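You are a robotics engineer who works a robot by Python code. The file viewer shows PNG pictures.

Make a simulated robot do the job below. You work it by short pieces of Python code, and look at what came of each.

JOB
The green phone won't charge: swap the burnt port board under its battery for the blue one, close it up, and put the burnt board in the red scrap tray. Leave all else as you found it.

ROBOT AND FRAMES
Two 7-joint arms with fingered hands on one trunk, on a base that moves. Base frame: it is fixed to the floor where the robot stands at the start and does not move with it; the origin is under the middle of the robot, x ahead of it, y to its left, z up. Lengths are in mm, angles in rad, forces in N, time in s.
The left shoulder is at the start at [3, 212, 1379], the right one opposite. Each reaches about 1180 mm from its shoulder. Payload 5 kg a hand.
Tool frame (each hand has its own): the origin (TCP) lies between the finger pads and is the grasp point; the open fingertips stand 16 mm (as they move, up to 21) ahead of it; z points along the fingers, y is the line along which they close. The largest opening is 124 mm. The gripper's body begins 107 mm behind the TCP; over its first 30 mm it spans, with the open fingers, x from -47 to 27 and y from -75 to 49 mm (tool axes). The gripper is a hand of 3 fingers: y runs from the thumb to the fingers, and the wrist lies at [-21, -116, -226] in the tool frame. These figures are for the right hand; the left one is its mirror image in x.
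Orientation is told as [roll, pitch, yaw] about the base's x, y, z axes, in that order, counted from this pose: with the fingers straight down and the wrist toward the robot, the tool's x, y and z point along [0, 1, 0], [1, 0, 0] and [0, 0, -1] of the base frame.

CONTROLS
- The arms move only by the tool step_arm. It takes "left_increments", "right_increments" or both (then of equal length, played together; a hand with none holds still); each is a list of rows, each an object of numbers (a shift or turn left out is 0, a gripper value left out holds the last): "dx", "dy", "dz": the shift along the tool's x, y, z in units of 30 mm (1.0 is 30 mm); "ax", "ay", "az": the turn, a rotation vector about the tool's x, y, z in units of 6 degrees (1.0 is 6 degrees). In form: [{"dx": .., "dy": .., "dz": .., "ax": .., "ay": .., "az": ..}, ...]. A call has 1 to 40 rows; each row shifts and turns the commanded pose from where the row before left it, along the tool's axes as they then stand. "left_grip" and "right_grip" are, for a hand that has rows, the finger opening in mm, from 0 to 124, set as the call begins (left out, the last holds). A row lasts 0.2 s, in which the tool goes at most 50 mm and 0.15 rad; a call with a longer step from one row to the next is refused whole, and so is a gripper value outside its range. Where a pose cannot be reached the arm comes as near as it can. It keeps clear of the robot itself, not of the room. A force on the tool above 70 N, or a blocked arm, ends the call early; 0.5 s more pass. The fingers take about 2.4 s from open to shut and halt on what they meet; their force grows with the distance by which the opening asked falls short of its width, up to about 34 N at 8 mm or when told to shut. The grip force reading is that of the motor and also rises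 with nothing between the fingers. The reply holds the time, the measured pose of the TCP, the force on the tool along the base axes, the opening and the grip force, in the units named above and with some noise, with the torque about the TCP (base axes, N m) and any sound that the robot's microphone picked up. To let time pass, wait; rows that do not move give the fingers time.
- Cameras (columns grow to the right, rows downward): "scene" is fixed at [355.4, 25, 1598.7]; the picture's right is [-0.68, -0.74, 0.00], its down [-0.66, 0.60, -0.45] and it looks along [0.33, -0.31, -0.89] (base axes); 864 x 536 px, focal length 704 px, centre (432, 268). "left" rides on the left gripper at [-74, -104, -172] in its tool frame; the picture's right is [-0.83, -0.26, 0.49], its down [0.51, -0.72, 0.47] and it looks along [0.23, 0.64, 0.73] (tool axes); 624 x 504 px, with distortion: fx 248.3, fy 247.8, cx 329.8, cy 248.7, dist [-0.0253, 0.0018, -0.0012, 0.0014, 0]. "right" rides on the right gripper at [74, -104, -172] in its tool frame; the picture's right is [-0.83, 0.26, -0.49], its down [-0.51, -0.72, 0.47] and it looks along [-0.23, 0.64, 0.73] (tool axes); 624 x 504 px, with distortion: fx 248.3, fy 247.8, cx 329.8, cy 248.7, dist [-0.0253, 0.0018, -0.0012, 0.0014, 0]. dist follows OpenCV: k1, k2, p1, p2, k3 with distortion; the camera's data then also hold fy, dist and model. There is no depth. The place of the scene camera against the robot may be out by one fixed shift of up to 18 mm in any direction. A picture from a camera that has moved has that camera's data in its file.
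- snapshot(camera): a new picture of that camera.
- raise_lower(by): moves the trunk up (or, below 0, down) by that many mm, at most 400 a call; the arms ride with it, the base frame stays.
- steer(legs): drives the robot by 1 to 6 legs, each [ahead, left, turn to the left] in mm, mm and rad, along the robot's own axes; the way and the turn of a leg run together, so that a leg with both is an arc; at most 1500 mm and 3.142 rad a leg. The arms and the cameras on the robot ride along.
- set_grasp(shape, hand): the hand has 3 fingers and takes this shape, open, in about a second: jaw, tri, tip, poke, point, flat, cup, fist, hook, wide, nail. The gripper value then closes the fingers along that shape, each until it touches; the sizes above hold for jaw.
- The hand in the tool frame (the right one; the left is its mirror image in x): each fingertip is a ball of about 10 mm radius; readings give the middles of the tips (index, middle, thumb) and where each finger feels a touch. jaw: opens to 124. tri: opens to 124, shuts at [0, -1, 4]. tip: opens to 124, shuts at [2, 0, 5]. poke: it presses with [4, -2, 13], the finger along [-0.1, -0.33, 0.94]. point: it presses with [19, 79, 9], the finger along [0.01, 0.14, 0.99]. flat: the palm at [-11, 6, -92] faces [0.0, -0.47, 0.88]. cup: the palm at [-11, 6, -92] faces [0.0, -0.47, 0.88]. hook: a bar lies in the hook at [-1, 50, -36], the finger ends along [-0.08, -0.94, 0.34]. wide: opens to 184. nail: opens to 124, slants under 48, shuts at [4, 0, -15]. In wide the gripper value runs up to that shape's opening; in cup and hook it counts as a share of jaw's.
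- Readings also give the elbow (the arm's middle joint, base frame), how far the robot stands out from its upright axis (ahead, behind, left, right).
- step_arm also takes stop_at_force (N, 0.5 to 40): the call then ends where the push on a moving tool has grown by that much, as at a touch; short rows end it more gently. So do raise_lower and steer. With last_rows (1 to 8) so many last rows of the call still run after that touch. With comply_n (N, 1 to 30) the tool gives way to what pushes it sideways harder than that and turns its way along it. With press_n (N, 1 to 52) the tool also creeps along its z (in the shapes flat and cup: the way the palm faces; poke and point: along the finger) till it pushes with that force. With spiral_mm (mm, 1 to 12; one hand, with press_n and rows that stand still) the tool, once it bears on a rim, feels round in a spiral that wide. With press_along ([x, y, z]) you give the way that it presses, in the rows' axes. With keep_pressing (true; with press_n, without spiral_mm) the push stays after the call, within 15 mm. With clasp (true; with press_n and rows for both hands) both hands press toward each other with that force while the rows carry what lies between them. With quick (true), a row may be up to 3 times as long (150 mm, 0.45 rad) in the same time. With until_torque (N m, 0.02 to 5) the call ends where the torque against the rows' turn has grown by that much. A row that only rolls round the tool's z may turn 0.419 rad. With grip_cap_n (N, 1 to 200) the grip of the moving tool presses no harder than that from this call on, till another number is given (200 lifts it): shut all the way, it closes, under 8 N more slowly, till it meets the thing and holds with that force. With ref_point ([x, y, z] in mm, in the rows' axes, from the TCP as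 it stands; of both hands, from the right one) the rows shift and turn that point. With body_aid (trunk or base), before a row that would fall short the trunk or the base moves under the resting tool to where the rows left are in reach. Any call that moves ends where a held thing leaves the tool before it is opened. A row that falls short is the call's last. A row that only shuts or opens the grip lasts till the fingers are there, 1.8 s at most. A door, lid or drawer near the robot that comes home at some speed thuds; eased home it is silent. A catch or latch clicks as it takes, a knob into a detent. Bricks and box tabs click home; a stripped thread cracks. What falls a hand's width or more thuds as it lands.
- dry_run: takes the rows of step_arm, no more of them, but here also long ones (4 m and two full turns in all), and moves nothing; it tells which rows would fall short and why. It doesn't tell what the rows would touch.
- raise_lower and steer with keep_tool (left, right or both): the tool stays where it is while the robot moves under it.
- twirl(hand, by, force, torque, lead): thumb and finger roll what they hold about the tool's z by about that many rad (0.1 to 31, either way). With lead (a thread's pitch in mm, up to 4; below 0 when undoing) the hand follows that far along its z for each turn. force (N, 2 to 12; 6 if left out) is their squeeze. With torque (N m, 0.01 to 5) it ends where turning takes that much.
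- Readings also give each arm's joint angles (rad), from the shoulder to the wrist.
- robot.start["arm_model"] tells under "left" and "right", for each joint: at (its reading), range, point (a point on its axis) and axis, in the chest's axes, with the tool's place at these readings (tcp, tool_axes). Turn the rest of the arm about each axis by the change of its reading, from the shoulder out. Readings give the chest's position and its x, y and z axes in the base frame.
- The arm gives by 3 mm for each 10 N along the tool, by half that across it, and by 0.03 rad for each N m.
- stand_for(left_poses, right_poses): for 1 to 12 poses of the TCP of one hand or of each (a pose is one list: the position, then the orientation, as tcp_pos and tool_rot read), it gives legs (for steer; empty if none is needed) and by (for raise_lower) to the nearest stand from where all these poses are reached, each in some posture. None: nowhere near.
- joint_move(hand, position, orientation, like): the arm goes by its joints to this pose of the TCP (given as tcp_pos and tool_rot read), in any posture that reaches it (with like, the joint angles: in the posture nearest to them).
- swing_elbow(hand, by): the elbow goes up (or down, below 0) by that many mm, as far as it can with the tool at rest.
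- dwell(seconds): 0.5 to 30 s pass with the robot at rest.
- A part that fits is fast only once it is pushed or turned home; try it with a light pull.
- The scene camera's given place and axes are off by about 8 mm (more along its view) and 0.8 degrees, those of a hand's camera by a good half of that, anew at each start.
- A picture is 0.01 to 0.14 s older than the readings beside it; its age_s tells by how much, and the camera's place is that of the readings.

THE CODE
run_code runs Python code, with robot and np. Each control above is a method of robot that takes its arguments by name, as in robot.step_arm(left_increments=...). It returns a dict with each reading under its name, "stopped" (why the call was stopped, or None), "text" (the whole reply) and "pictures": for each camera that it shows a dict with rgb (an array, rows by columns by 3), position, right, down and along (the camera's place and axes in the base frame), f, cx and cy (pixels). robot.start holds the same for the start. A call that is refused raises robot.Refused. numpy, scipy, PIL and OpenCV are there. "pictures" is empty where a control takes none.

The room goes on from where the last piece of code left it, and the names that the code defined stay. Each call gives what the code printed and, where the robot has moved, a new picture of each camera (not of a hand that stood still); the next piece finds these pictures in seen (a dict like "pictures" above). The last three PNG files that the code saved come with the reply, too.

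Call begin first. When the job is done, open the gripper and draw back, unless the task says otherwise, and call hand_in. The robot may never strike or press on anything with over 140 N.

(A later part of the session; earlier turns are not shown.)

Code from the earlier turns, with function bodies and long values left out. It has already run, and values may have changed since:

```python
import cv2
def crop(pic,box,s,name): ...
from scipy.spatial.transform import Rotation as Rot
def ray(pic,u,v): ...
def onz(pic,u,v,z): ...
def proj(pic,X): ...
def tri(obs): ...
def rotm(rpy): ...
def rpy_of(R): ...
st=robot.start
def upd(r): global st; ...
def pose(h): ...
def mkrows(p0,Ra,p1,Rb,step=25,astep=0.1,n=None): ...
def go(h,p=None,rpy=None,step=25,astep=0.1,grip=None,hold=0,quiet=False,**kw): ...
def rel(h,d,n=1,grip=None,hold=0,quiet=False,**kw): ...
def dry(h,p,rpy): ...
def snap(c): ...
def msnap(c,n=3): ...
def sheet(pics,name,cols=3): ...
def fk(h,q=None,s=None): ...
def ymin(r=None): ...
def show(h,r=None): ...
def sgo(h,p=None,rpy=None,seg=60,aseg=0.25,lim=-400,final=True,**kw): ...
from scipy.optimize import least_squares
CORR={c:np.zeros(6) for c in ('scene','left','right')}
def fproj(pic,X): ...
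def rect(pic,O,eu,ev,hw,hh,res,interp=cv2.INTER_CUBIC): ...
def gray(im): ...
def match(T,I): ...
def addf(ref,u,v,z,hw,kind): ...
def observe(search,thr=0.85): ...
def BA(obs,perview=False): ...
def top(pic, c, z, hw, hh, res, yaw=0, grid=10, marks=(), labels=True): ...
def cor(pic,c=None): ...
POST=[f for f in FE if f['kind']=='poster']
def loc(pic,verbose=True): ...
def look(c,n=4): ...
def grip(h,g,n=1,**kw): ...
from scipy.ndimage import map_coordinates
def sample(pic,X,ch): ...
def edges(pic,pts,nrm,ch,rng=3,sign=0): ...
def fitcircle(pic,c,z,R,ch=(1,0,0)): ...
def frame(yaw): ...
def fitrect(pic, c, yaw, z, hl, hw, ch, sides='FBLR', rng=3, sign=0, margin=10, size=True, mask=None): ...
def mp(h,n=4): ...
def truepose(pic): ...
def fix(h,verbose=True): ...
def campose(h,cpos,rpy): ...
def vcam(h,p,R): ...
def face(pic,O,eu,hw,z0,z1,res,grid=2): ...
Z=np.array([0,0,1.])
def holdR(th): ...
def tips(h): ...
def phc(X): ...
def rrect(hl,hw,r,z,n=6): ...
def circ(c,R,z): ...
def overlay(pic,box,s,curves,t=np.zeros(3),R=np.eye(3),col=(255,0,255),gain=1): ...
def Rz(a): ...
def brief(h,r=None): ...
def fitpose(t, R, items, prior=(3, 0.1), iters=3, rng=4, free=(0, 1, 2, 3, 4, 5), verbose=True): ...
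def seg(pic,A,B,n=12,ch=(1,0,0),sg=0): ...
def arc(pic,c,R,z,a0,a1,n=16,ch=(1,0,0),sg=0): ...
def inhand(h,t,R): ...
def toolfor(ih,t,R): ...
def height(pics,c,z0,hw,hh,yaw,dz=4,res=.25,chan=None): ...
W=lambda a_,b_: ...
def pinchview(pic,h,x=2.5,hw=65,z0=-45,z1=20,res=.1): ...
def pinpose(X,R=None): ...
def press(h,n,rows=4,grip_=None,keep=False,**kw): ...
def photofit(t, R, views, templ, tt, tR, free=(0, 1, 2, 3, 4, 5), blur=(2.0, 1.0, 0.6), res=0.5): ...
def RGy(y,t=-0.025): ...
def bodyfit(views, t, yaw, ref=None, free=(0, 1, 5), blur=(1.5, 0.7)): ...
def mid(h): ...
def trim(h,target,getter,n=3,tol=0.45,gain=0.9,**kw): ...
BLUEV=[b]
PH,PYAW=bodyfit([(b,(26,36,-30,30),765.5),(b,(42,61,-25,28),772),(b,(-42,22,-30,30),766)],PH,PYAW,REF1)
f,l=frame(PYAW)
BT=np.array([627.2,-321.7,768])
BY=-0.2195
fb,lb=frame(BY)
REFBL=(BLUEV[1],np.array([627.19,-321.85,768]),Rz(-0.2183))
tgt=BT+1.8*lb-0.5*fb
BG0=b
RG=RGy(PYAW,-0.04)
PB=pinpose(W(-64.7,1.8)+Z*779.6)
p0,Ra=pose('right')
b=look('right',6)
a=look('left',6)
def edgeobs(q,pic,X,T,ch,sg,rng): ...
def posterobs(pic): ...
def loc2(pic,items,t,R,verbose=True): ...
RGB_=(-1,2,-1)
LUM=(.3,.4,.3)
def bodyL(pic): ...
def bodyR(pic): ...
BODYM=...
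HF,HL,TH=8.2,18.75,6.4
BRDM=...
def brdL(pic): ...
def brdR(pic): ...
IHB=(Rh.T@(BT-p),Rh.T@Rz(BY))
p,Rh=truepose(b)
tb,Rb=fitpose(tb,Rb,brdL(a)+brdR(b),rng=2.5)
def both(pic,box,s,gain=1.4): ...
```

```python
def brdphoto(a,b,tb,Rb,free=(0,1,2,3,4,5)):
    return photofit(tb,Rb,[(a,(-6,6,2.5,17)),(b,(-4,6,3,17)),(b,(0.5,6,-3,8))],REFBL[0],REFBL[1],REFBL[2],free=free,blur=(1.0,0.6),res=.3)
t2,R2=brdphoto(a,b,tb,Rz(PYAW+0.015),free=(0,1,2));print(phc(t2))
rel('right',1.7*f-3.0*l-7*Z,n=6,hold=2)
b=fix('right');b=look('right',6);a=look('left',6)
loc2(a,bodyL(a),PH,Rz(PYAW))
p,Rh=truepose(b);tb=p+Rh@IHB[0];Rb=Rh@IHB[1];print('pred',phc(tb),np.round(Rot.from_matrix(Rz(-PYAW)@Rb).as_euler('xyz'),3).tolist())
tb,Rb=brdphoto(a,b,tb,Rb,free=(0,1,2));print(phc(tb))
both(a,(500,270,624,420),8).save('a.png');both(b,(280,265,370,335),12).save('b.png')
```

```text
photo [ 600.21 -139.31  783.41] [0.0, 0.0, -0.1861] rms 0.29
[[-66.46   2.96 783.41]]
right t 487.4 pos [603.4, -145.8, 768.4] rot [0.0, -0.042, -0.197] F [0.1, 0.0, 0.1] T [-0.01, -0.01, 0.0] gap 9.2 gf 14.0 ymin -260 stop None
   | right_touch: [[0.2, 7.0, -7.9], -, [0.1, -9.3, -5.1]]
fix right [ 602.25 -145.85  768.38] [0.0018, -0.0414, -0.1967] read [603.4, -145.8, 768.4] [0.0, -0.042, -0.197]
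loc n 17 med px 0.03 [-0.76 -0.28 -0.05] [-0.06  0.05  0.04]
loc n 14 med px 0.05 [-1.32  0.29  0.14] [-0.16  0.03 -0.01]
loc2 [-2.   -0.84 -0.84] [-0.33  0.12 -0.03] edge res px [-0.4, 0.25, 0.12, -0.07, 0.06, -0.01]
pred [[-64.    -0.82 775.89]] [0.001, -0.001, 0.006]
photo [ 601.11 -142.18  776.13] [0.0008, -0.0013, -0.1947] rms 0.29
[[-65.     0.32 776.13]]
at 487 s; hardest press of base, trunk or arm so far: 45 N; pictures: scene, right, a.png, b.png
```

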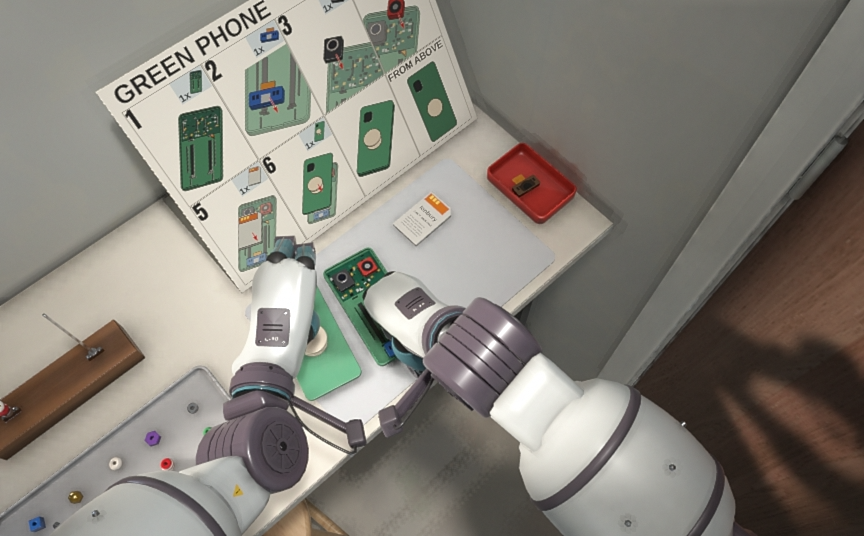

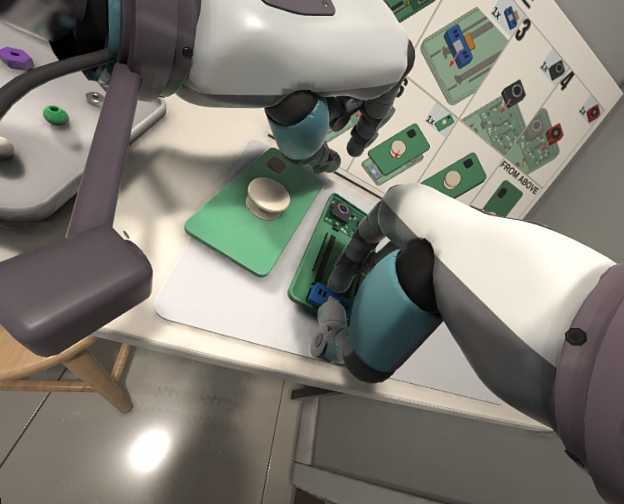

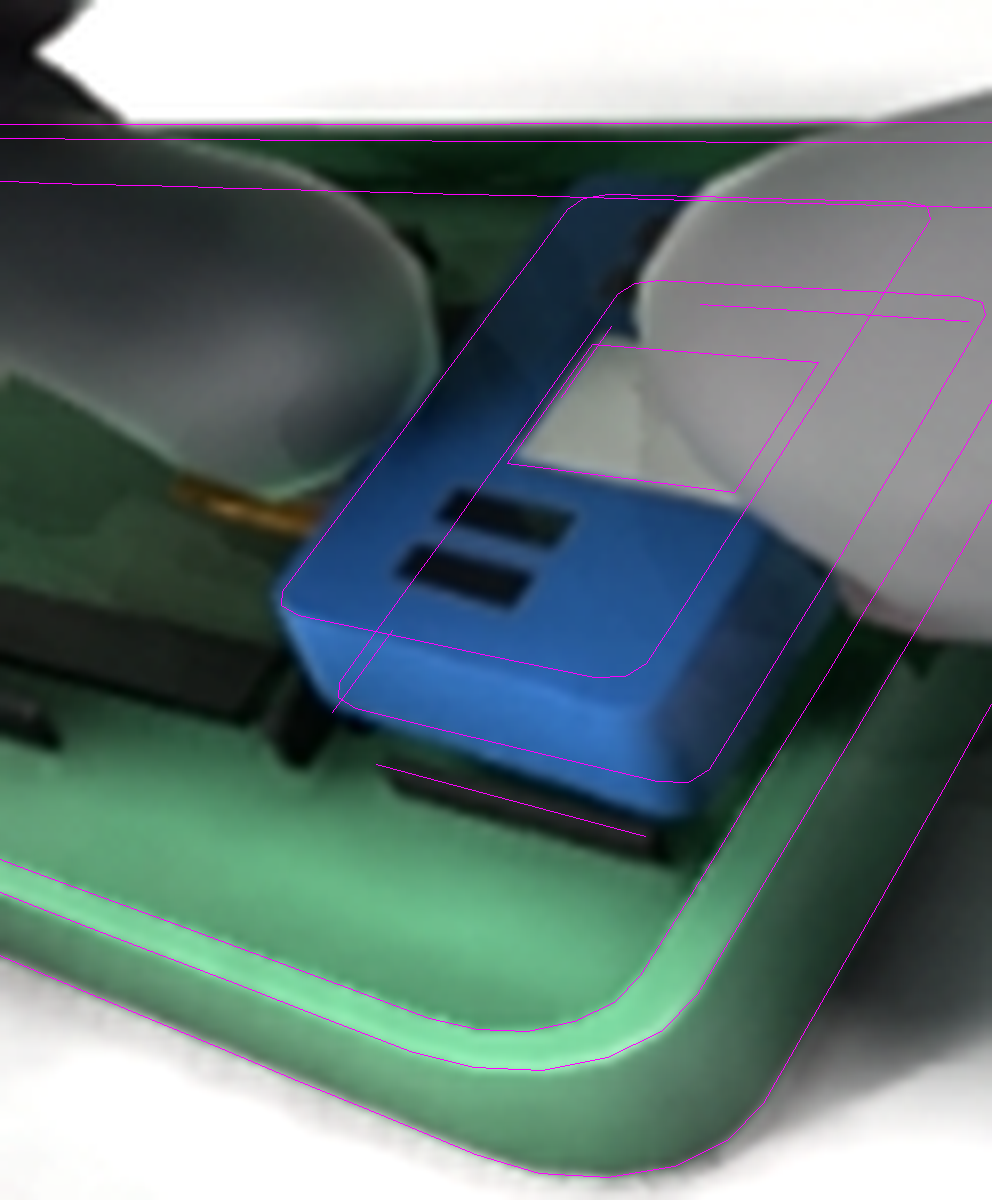

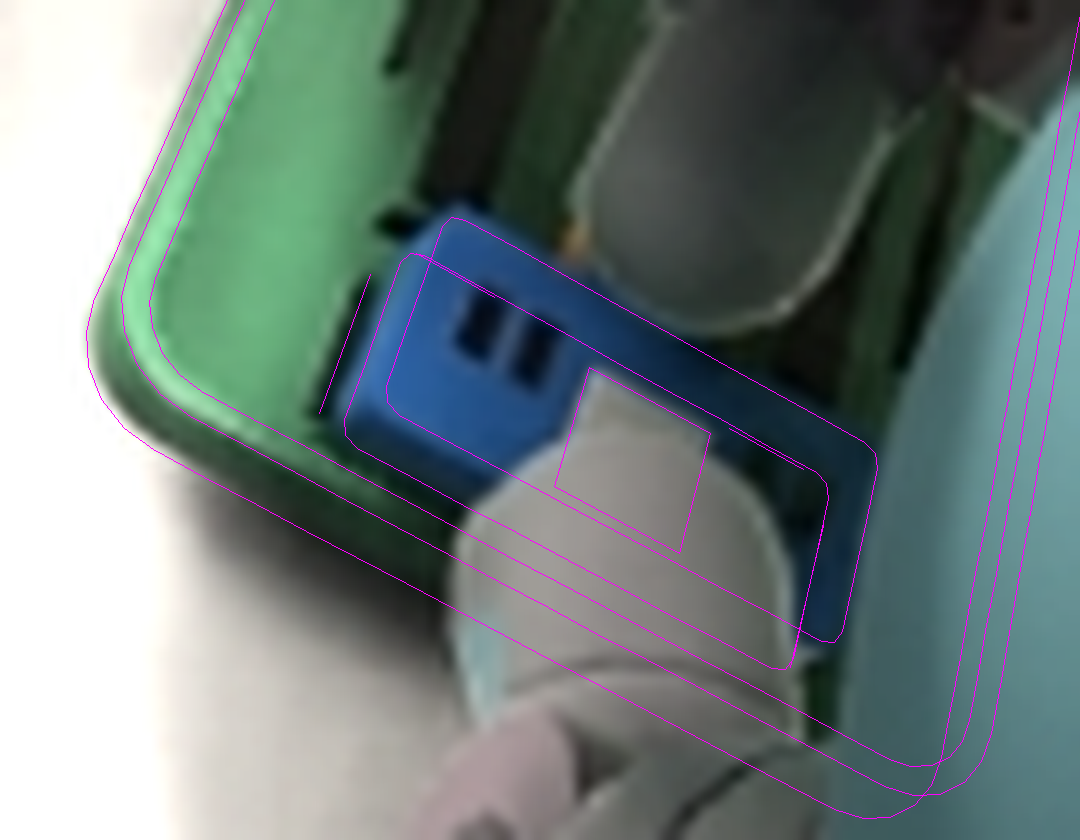

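```python
TH=6.7
BRDM=[rrect(HF,HL,1.5,0,3),rrect(HF,HL,1.5,-TH,3),np.array([[2.4,5.1,0],[2.4,-5.1,0],[-7.4,-5.1,0],[-7.4,5.1,0],[2.4,5.1,0]]),np.array([[HF,8,-5.6],[HF+12.3,8,-5.6],[HF+12.3,-8,-5.6],[HF,-8,-5.6]])]
def rel_body(t,R): print('in body',phc(t)[0],np.round(Rot.from_matrix(Rz(-PYAW)@R).as_euler('xyz'),3).tolist())
Rb=Rz(PYAW)@Rot.from_euler('y',-0.15).as_matrix()
tb,Rb=brdphoto(a,b,tb,Rb);rel_body(tb,Rb)
t3,R3=fitpose(tb,Rb,brdL(a)+brdR(b),rng=2);rel_body(t3,R3)
both(a,(500,270,624,420),8).save('a.png');both(b,(280,265,370,335),12).save('b.png')
upd(robot.dwell(seconds=1.5));show('right');print(st['right_fingertips'])
a2=look('left',4);crop(a2,(500,270,624,420),8,'c.png')
```

```text
photo [ 601.22 -142.21  776.03] [-0.002, -0.1334, -0.1743] rms 0.24
in body [-64.89   0.31 776.03] [-0.002, -0.133, 0.027]
pose [ 600.27 -140.98  777.  ] [-0.0238, -0.1516, -0.2026] med px 0.35
in body [-66.07   1.33 777.  ] [-0.024, -0.152, -0.002]
right t 488.9 pos [603.5, -145.7, 768.4] rot [0.0, -0.042, -0.197] F [0.2, 0.5, -0.5] T [0.01, 0.0, 0.02] gap 9.1 gf 13.7 ymin -260 stop None
   | right_touch: [[0.3, 7.1, -5.9], -, [-1.1, -9.3, -5.7]]
[[6.3, 14.0, -14.3], [-13.5, -2.3, -70.4], [3.6, -17.2, -16.1]]
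loc n 14 med px 0.05 [-1.18  0.27  0.16] [-0.15  0.01 -0.02]
at 489 s; hardest press of base, trunk or arm so far: 45 N; pictures: scene, a.png, b.png, c.png
```

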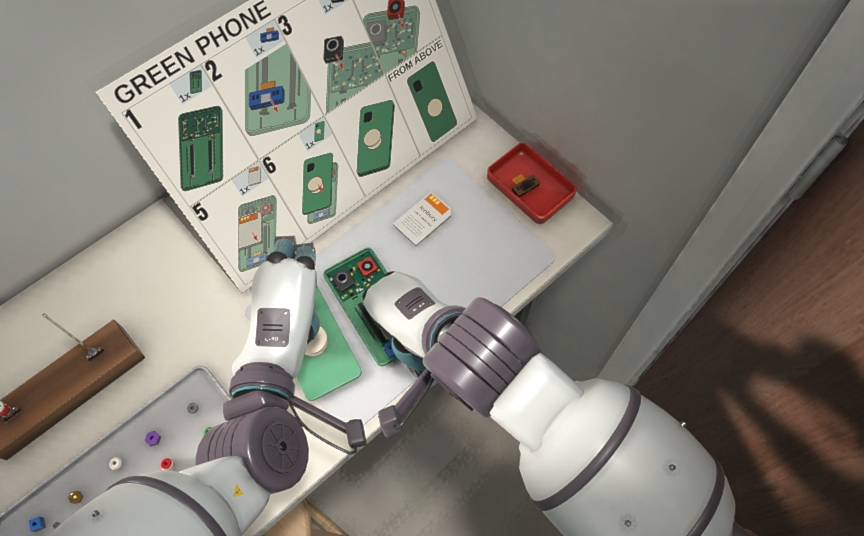

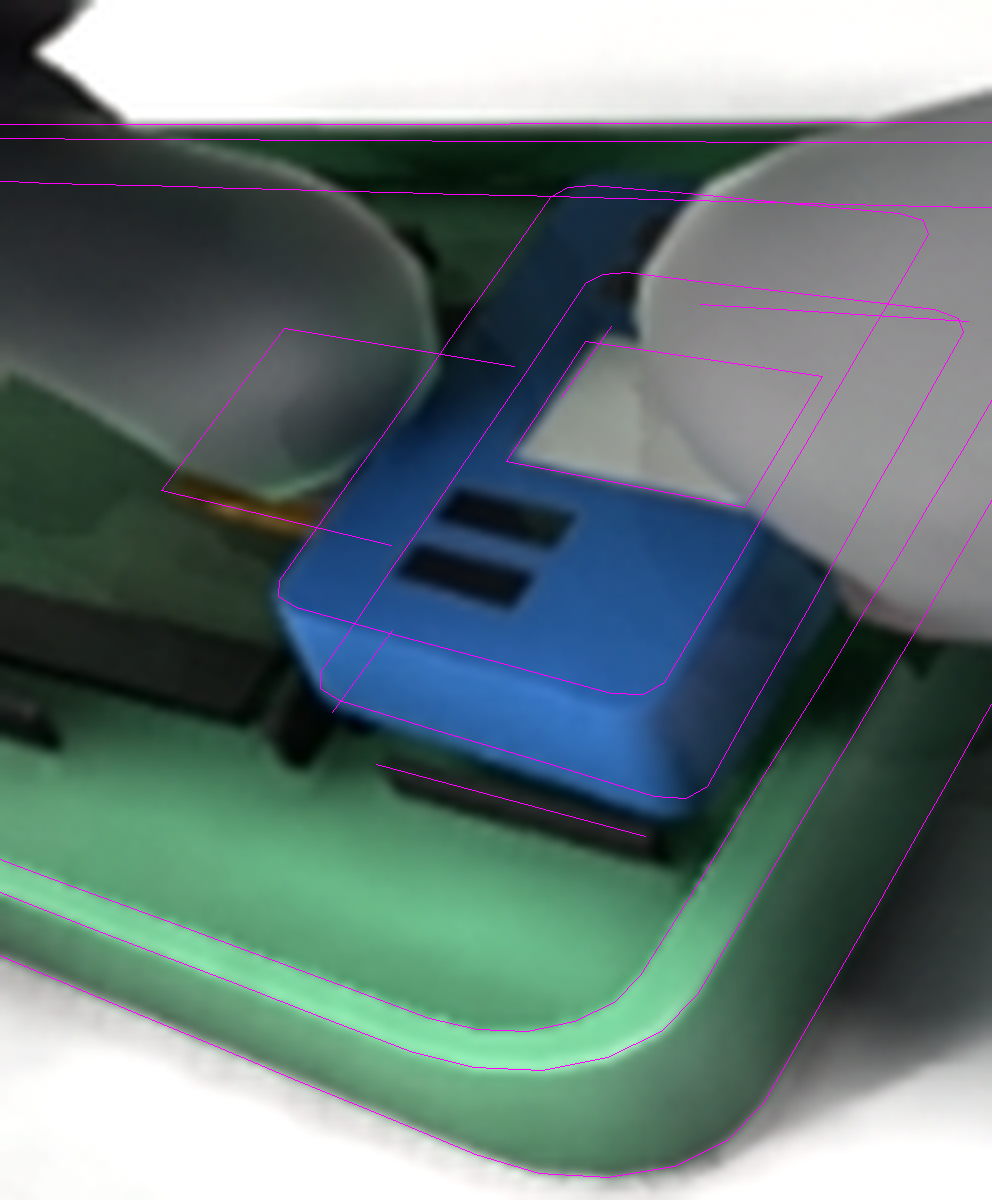

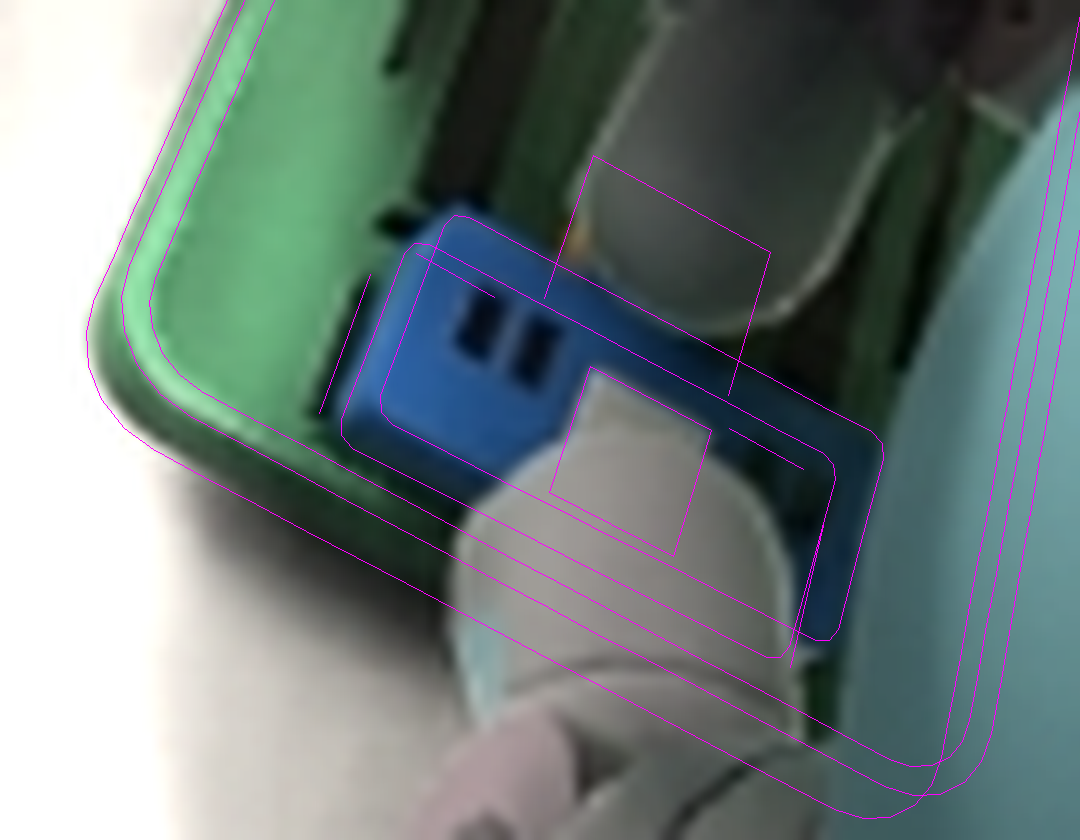

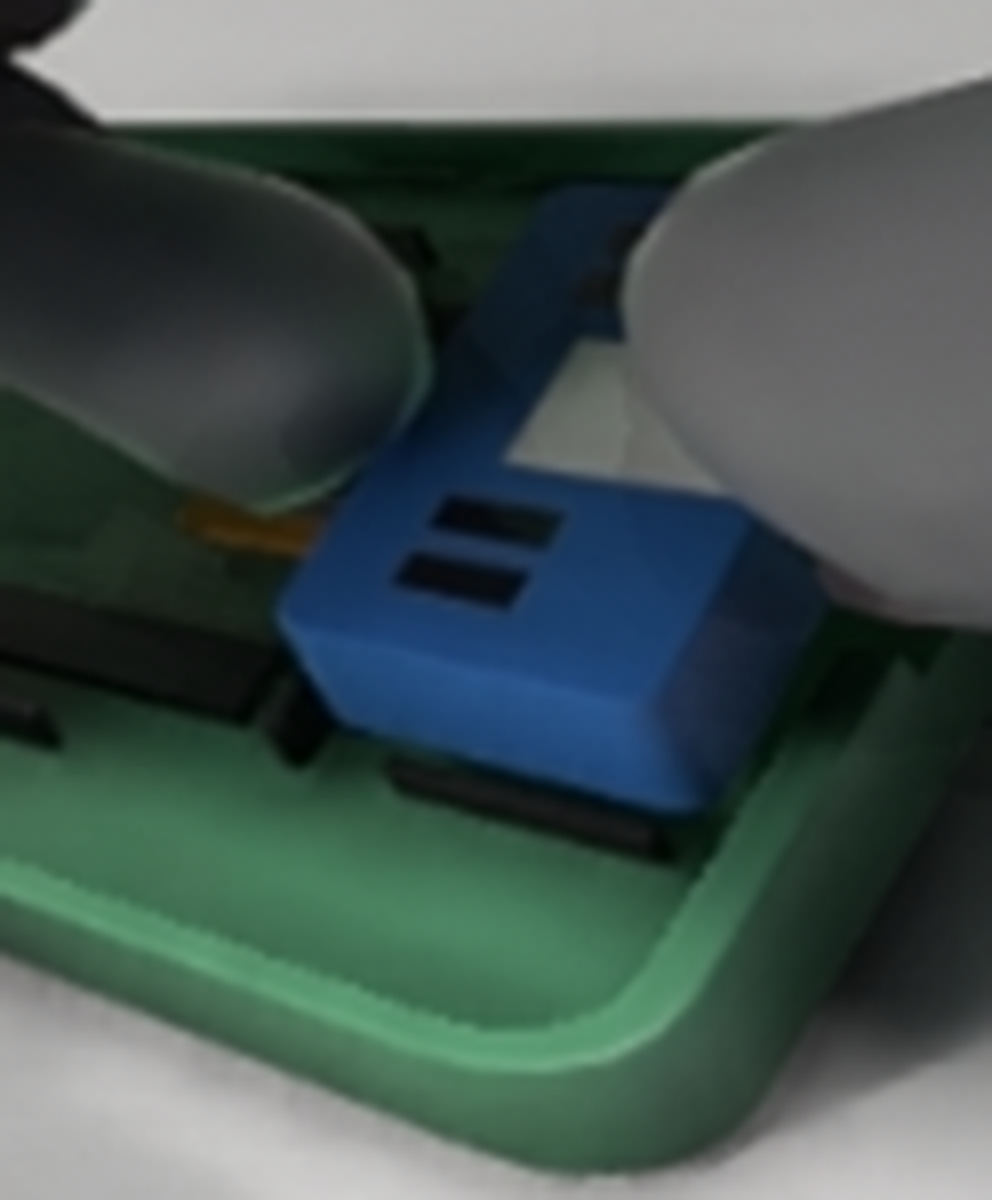

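```python
import inspect
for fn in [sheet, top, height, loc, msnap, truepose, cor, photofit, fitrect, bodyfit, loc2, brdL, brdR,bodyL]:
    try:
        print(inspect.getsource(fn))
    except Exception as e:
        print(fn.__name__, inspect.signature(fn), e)
a=look('left');b=look('right')
crop(a,(500,270,624,420),7,'a.png');crop(b,(280,265,370,335),10,'b.png')
show('right');print(tb,rpy_of(Rb) if False else Rot.from_matrix(Rb).as_euler('xyz'))
```

```text
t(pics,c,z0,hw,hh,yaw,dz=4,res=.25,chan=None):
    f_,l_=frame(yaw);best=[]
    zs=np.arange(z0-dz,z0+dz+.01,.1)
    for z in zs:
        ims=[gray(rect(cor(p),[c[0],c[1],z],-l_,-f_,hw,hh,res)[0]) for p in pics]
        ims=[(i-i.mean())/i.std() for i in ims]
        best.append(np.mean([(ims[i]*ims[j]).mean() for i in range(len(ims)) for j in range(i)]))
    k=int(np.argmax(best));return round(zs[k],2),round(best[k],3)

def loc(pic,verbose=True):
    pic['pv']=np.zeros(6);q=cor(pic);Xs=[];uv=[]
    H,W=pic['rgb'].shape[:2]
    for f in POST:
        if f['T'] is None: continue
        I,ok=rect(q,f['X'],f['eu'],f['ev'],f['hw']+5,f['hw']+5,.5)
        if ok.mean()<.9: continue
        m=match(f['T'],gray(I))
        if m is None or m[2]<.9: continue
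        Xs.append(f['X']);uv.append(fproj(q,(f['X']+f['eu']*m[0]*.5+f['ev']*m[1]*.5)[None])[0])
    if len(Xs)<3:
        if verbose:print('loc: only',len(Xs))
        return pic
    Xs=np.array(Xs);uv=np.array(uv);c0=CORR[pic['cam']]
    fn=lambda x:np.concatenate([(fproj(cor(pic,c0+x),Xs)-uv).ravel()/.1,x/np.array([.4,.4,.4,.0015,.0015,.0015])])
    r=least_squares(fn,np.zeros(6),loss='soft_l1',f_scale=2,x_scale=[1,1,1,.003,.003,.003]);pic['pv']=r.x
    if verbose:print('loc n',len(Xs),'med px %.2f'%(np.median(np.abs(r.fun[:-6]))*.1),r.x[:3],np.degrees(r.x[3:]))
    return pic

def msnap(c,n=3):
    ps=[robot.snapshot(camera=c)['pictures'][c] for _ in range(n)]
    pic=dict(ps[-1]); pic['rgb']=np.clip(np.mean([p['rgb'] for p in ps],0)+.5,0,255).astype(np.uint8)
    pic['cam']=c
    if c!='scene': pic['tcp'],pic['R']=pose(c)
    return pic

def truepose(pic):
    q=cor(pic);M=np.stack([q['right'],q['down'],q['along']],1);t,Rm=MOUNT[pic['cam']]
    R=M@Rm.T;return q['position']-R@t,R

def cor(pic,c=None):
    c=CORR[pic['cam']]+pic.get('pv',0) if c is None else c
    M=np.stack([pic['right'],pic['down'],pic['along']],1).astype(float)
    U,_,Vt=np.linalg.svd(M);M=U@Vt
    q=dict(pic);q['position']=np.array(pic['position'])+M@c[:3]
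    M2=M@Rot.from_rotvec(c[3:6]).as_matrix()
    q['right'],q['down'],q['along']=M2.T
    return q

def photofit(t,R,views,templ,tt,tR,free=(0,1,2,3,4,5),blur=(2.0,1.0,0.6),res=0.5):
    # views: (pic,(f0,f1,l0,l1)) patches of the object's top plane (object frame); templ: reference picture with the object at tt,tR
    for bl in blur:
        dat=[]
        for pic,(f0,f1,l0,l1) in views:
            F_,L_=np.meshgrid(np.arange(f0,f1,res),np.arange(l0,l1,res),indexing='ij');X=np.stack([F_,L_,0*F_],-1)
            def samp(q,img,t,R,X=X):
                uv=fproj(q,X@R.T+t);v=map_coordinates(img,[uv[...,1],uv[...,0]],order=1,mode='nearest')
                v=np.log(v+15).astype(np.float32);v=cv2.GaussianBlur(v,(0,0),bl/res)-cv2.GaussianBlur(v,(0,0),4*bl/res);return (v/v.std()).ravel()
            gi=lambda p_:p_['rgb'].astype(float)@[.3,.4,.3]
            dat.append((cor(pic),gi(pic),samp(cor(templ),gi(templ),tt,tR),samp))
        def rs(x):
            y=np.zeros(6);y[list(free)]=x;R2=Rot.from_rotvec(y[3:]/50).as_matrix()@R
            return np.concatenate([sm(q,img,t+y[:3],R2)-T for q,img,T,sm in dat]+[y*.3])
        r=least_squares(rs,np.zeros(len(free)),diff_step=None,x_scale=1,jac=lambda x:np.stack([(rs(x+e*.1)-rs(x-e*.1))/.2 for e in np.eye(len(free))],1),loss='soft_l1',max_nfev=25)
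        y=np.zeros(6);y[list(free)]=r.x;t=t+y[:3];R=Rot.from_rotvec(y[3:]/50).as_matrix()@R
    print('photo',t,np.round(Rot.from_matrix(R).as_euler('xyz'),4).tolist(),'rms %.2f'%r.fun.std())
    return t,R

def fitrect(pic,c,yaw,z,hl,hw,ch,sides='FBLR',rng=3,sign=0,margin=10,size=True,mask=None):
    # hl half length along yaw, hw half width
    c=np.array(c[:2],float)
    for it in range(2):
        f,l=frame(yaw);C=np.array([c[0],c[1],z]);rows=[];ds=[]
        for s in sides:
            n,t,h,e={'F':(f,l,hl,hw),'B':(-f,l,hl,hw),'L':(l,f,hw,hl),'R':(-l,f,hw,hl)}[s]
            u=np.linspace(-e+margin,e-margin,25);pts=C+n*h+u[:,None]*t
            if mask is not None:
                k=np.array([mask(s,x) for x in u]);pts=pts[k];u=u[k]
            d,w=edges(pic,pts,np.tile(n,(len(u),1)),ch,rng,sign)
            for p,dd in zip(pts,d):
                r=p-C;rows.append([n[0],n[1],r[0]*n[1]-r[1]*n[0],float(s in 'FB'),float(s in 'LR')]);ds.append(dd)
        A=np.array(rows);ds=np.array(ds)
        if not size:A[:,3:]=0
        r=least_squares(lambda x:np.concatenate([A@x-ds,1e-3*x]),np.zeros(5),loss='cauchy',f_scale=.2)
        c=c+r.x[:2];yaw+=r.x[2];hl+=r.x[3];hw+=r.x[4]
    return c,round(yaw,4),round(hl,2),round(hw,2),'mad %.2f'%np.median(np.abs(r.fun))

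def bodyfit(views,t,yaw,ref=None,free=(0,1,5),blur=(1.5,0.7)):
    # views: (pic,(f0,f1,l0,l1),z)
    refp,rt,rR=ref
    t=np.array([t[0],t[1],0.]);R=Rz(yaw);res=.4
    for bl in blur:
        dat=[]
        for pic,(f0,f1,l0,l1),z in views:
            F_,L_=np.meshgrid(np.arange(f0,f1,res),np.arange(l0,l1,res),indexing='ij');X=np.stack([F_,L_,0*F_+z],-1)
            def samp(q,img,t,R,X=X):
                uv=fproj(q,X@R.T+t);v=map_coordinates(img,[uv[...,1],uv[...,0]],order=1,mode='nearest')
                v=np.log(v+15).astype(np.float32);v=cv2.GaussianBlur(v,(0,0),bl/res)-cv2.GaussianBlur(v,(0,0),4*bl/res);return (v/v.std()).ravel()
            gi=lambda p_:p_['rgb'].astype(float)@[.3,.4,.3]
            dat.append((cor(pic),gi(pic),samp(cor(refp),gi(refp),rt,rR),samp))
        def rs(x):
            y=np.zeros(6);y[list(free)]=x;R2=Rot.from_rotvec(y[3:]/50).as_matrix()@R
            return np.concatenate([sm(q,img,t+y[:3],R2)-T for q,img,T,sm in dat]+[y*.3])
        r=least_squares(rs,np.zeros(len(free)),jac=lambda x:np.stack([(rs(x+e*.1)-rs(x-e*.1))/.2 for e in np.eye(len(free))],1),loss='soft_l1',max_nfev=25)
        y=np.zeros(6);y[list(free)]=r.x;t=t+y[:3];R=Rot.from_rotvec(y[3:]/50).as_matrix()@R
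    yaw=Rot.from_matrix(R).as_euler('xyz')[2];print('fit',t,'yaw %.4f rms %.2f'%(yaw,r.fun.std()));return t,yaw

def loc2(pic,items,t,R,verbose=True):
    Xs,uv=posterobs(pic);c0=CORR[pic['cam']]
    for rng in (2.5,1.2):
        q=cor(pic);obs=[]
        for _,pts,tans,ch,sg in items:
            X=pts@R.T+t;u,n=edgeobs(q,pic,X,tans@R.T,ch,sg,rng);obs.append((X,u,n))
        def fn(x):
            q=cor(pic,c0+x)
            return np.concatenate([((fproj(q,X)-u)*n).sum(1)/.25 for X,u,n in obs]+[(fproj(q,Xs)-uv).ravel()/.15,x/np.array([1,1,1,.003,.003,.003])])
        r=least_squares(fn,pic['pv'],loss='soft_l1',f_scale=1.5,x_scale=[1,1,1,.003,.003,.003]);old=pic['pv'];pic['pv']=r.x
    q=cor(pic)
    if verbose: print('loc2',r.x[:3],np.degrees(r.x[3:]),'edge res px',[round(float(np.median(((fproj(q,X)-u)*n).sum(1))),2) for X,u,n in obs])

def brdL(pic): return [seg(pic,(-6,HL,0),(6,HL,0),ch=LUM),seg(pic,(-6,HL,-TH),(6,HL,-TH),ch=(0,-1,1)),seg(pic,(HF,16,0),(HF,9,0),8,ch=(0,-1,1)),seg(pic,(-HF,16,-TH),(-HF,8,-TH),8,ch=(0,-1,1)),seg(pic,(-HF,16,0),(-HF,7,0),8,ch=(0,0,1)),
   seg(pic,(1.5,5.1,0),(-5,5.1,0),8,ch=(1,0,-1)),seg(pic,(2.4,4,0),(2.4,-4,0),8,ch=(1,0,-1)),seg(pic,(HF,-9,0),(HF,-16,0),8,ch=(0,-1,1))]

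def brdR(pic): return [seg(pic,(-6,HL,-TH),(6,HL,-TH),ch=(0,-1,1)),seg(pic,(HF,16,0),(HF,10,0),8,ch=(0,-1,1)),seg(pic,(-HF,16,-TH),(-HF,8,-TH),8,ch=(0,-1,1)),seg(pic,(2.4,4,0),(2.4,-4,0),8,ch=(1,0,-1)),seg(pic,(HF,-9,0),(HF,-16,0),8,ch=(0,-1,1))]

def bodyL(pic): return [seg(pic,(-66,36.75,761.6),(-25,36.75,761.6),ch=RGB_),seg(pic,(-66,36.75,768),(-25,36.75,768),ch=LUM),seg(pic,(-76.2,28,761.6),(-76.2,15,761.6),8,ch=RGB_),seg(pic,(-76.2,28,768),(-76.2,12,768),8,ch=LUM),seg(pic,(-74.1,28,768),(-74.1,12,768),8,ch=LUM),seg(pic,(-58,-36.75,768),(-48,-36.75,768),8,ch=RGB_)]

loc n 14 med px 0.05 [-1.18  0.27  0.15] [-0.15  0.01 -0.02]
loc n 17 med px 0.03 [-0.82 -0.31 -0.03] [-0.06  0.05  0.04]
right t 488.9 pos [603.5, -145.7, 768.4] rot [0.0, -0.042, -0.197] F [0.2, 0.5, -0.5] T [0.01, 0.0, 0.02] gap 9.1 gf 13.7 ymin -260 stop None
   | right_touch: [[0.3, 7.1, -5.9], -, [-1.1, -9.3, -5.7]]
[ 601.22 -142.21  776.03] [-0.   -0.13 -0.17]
at 489 s; hardest press of base, trunk or arm so far: 45 N; pictures: a.png, b.png
```

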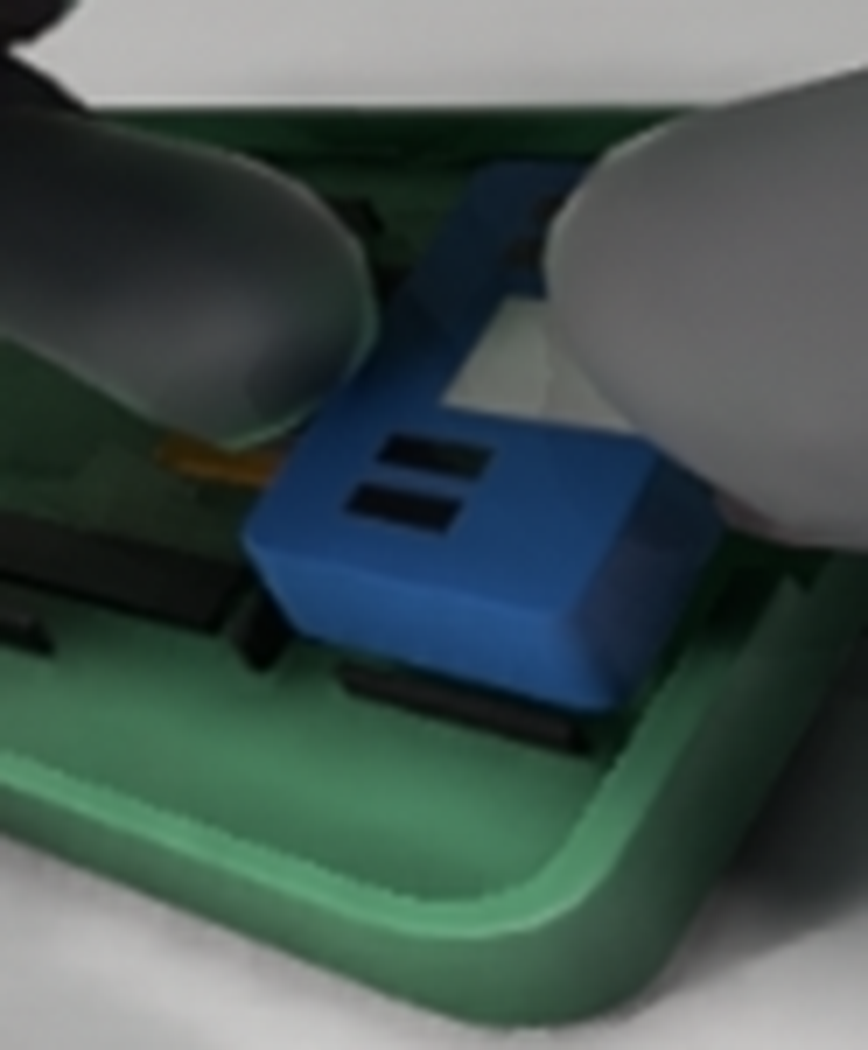

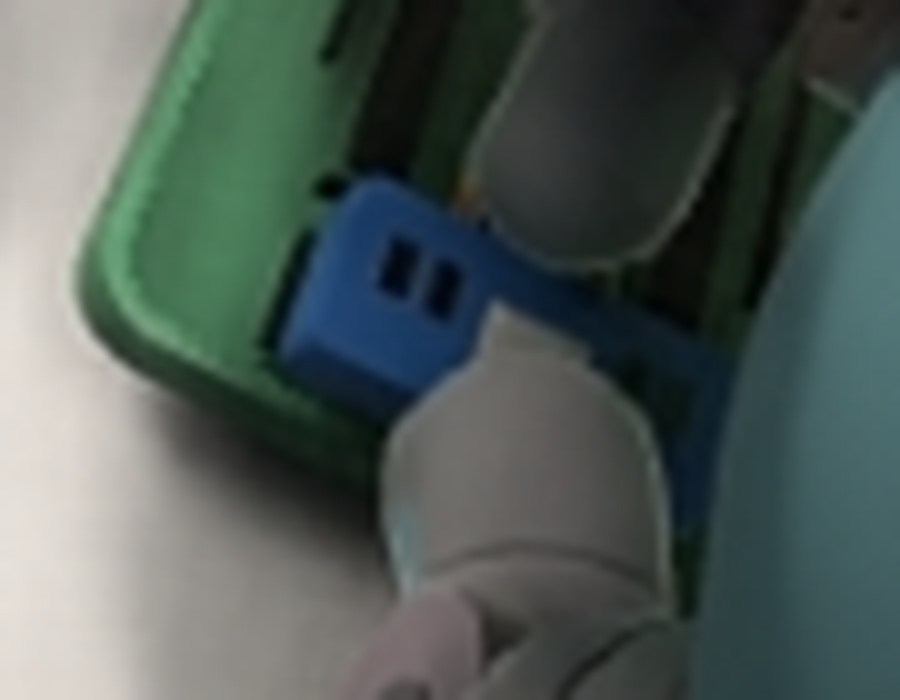

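```python
loc2(a,bodyL(a),PH,Rz(PYAW))
tb0=tb.copy();Rb=Rz(-0.19)
tb,Rb=brdphoto(a,b,tb0,Rb);rel_body(tb,Rb)
both(a,(500,270,624,420),7).save('a.png');both(b,(280,265,370,335),10).save('b.png')
```

```text
loc2 [-1.87 -0.85 -0.72] [-0.32  0.11 -0.04] edge res px [-0.41, 0.19, 0.04, -0.08, 0.03, 0.04]
photo [ 601.97 -142.08  775.97] [-0.0005, -0.0492, -0.1312] rms 0.25
in body [-64.18   0.59 775.97] [-0.001, -0.049, 0.07]
at 489 s; hardest press of base, trunk or arm so far: 45 N; pictures: a.png, b.png
```

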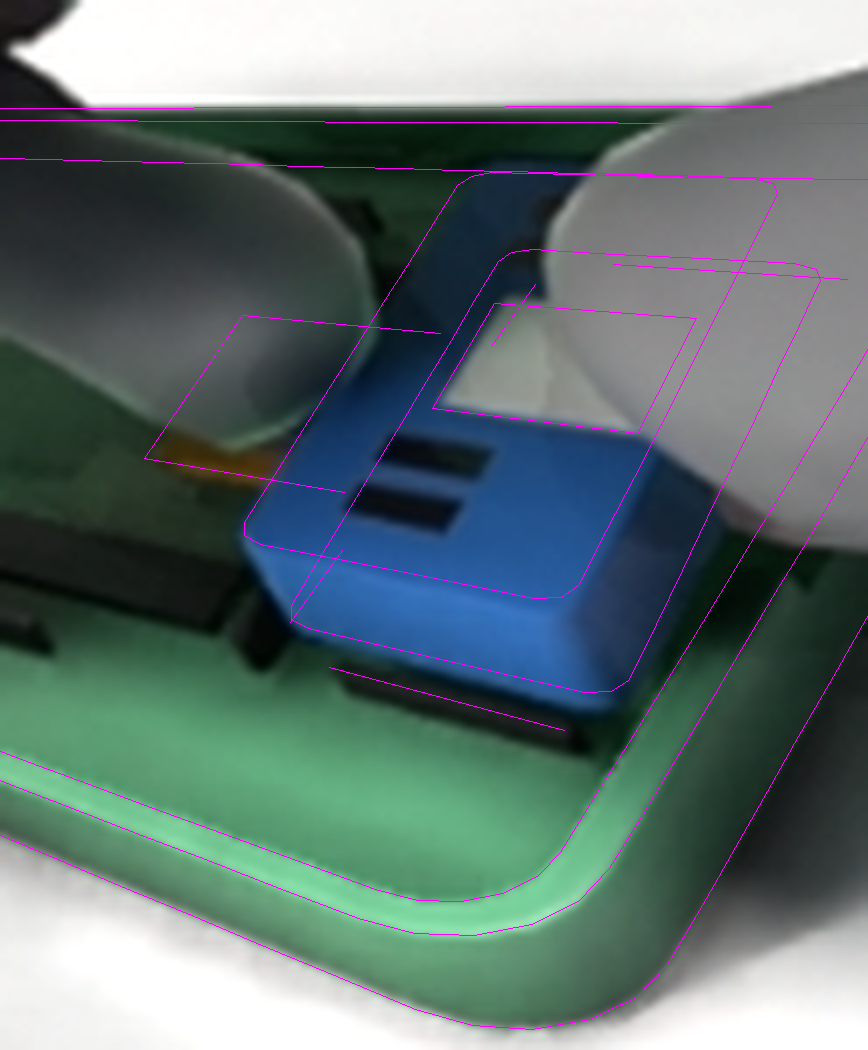

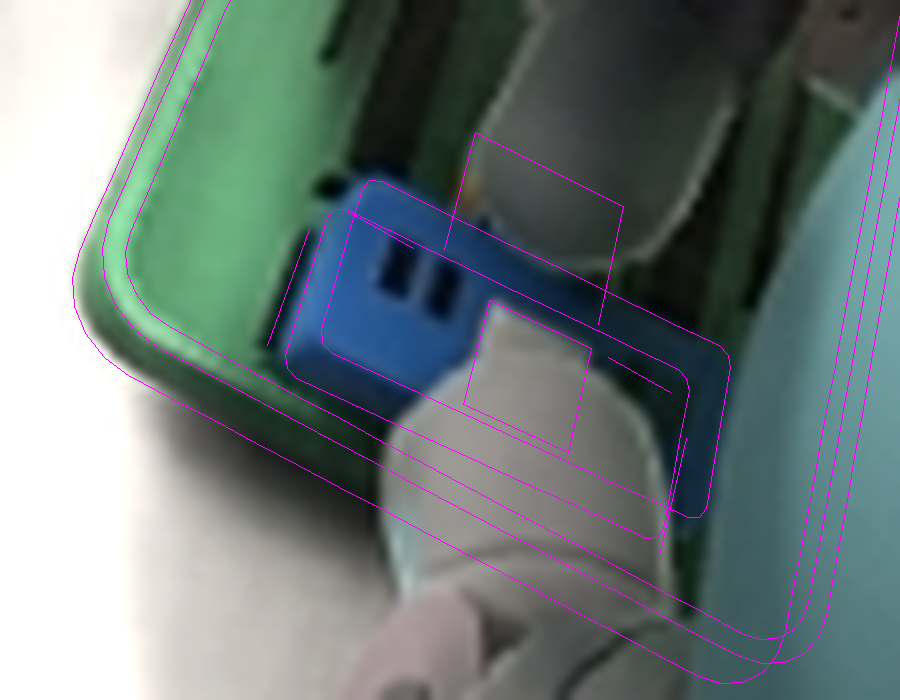

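```python
print(HF,HL,TH)
t2,R2=fitpose(tb,Rb,brdL(a)+brdR(b));rel_body(t2,R2)
t3,R3=fitpose(tb,Rb,brdL(a));rel_body(t3,R3)
tb,Rb=t2,R2
both(a,(500,270,624,420),7).save('a.png');both(b,(280,265,370,335),10).save('b.png')
print(tips('right'),phc(tips('right')))
```

```text
8.2 18.75 6.7
pose [ 600.79 -140.63  777.18] [-0.0215, -0.0727, -0.1633] med px 0.31
in body [-65.62   1.78 777.18] [-0.021, -0.073, 0.038]
pose [ 599.43 -137.89  779.48] [-0.0017, -0.0403, -0.1549] med px 0.18
in body [-67.51   4.19 779.48] [-0.002, -0.04, 0.046]
[[ 617.86 -142.14  783.28]
 [ 595.71 -157.91  838.64]
 [ 586.69 -138.67  783.76]] [[-48.6    3.71 783.28]
 [-67.16 -16.17 838.64]
 [-79.83   0.88 783.76]]
at 489 s; hardest press of base, trunk or arm so far: 45 N; pictures: a.png, b.png
```

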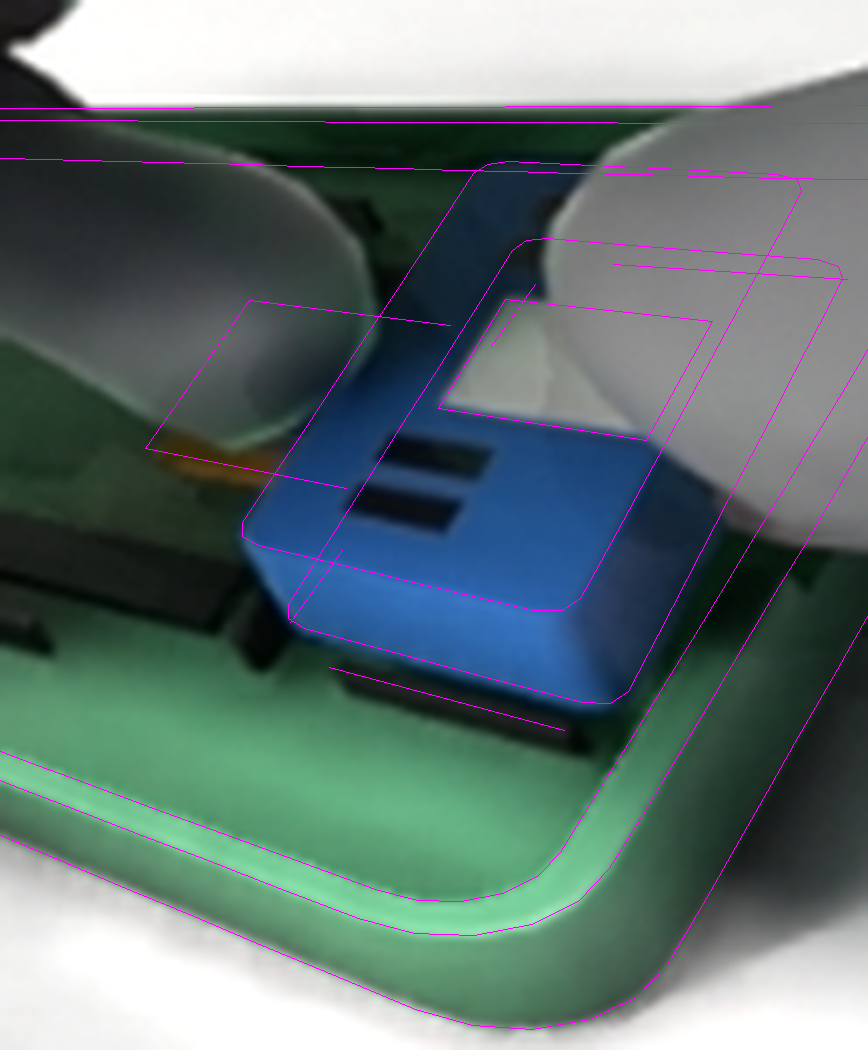

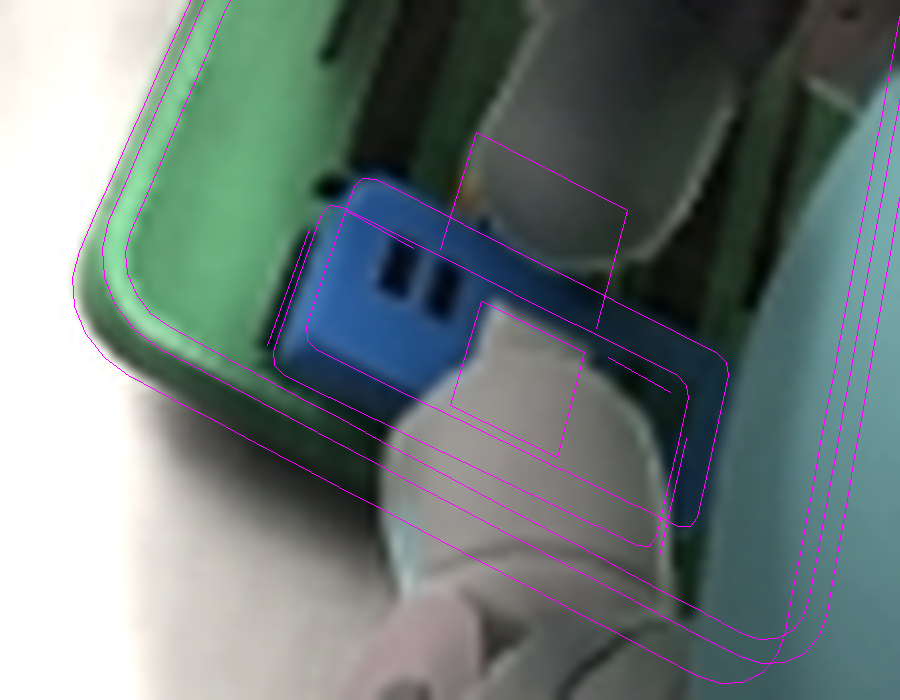

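```python
p,R=pose('right')
C=W(-64.7,0.8) if False else PH+(-64.7)*f+0.8*l
C=np.array([C[0],C[1],p[2]])
R1=Rz(-0.04)@R
p1=C+Rz(-0.04)@(p-C)-0.7*l+[0,0,-1]
go('right',p1,R1,step=1,astep=0.015,hold=3)
def bview(s=7):
    global a,b,tb,Rb
    a=look('left');b=look('right');loc2(a,bodyL(a),PH,Rz(PYAW))
    t1,R1=brdphoto(a,b,tb,Rb);rel_body(t1,R1)
    t2,R2=fitpose(t1,R1,brdL(a)+brdR(b));rel_body(t2,R2)
    tb=(t1+t2)/2;Rb=Rot.from_matrix([R1,R2]).mean().as_matrix();rel_body(tb,Rb)
    both(a,(500,270,624,420),s).save('a.png');both(b,(280,265,370,335),10).save('b.png')
tb=PH+(-64.7)*f+[0,0,775.3];Rb=Rz(PYAW)
bview()
```

```text
right t 490.2 pos [601.1, -147.5, 766.7] rot [0.005, -0.041, -0.234] F [0.7, 0.0, 0.6] T [-0.01, 0.02, -0.01] gap 9.1 gf 13.9 ymin -253 stop None
   | right_touch: [[0.2, 7.3, -5.7], -, [-0.4, -9.7, -6.5]]
loc n 14 med px 0.05 [-1.23  0.31  0.22] [-0.16  0.02 -0.02]
loc n 17 med px 0.03 [-0.22 -0.04 -1.69] [ 0.05  0.07 -0.  ]
loc2 [-1.89 -0.8  -0.76] [-0.33  0.11 -0.03] edge res px [-0.32, 0.25, 0.12, -0.05, 0.06, 0.02]
photo [ 601.29 -142.94  775.18] [0.011, -0.0677, -0.1519] rms 0.29
in body [-64.68  -0.39 775.18] [0.011, -0.068, 0.049]
pose [ 600.26 -142.15  775.86] [-0.0235, -0.0728, -0.1989] med px 0.32
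in body [-65.84   0.19 775.86] [-0.023, -0.073, 0.002]
in body [-65.26  -0.1  775.52] [-0.006, -0.07, 0.026]
at 490 s; hardest press of base, trunk or arm so far: 45 N; pictures: scene, a.png, b.png
```

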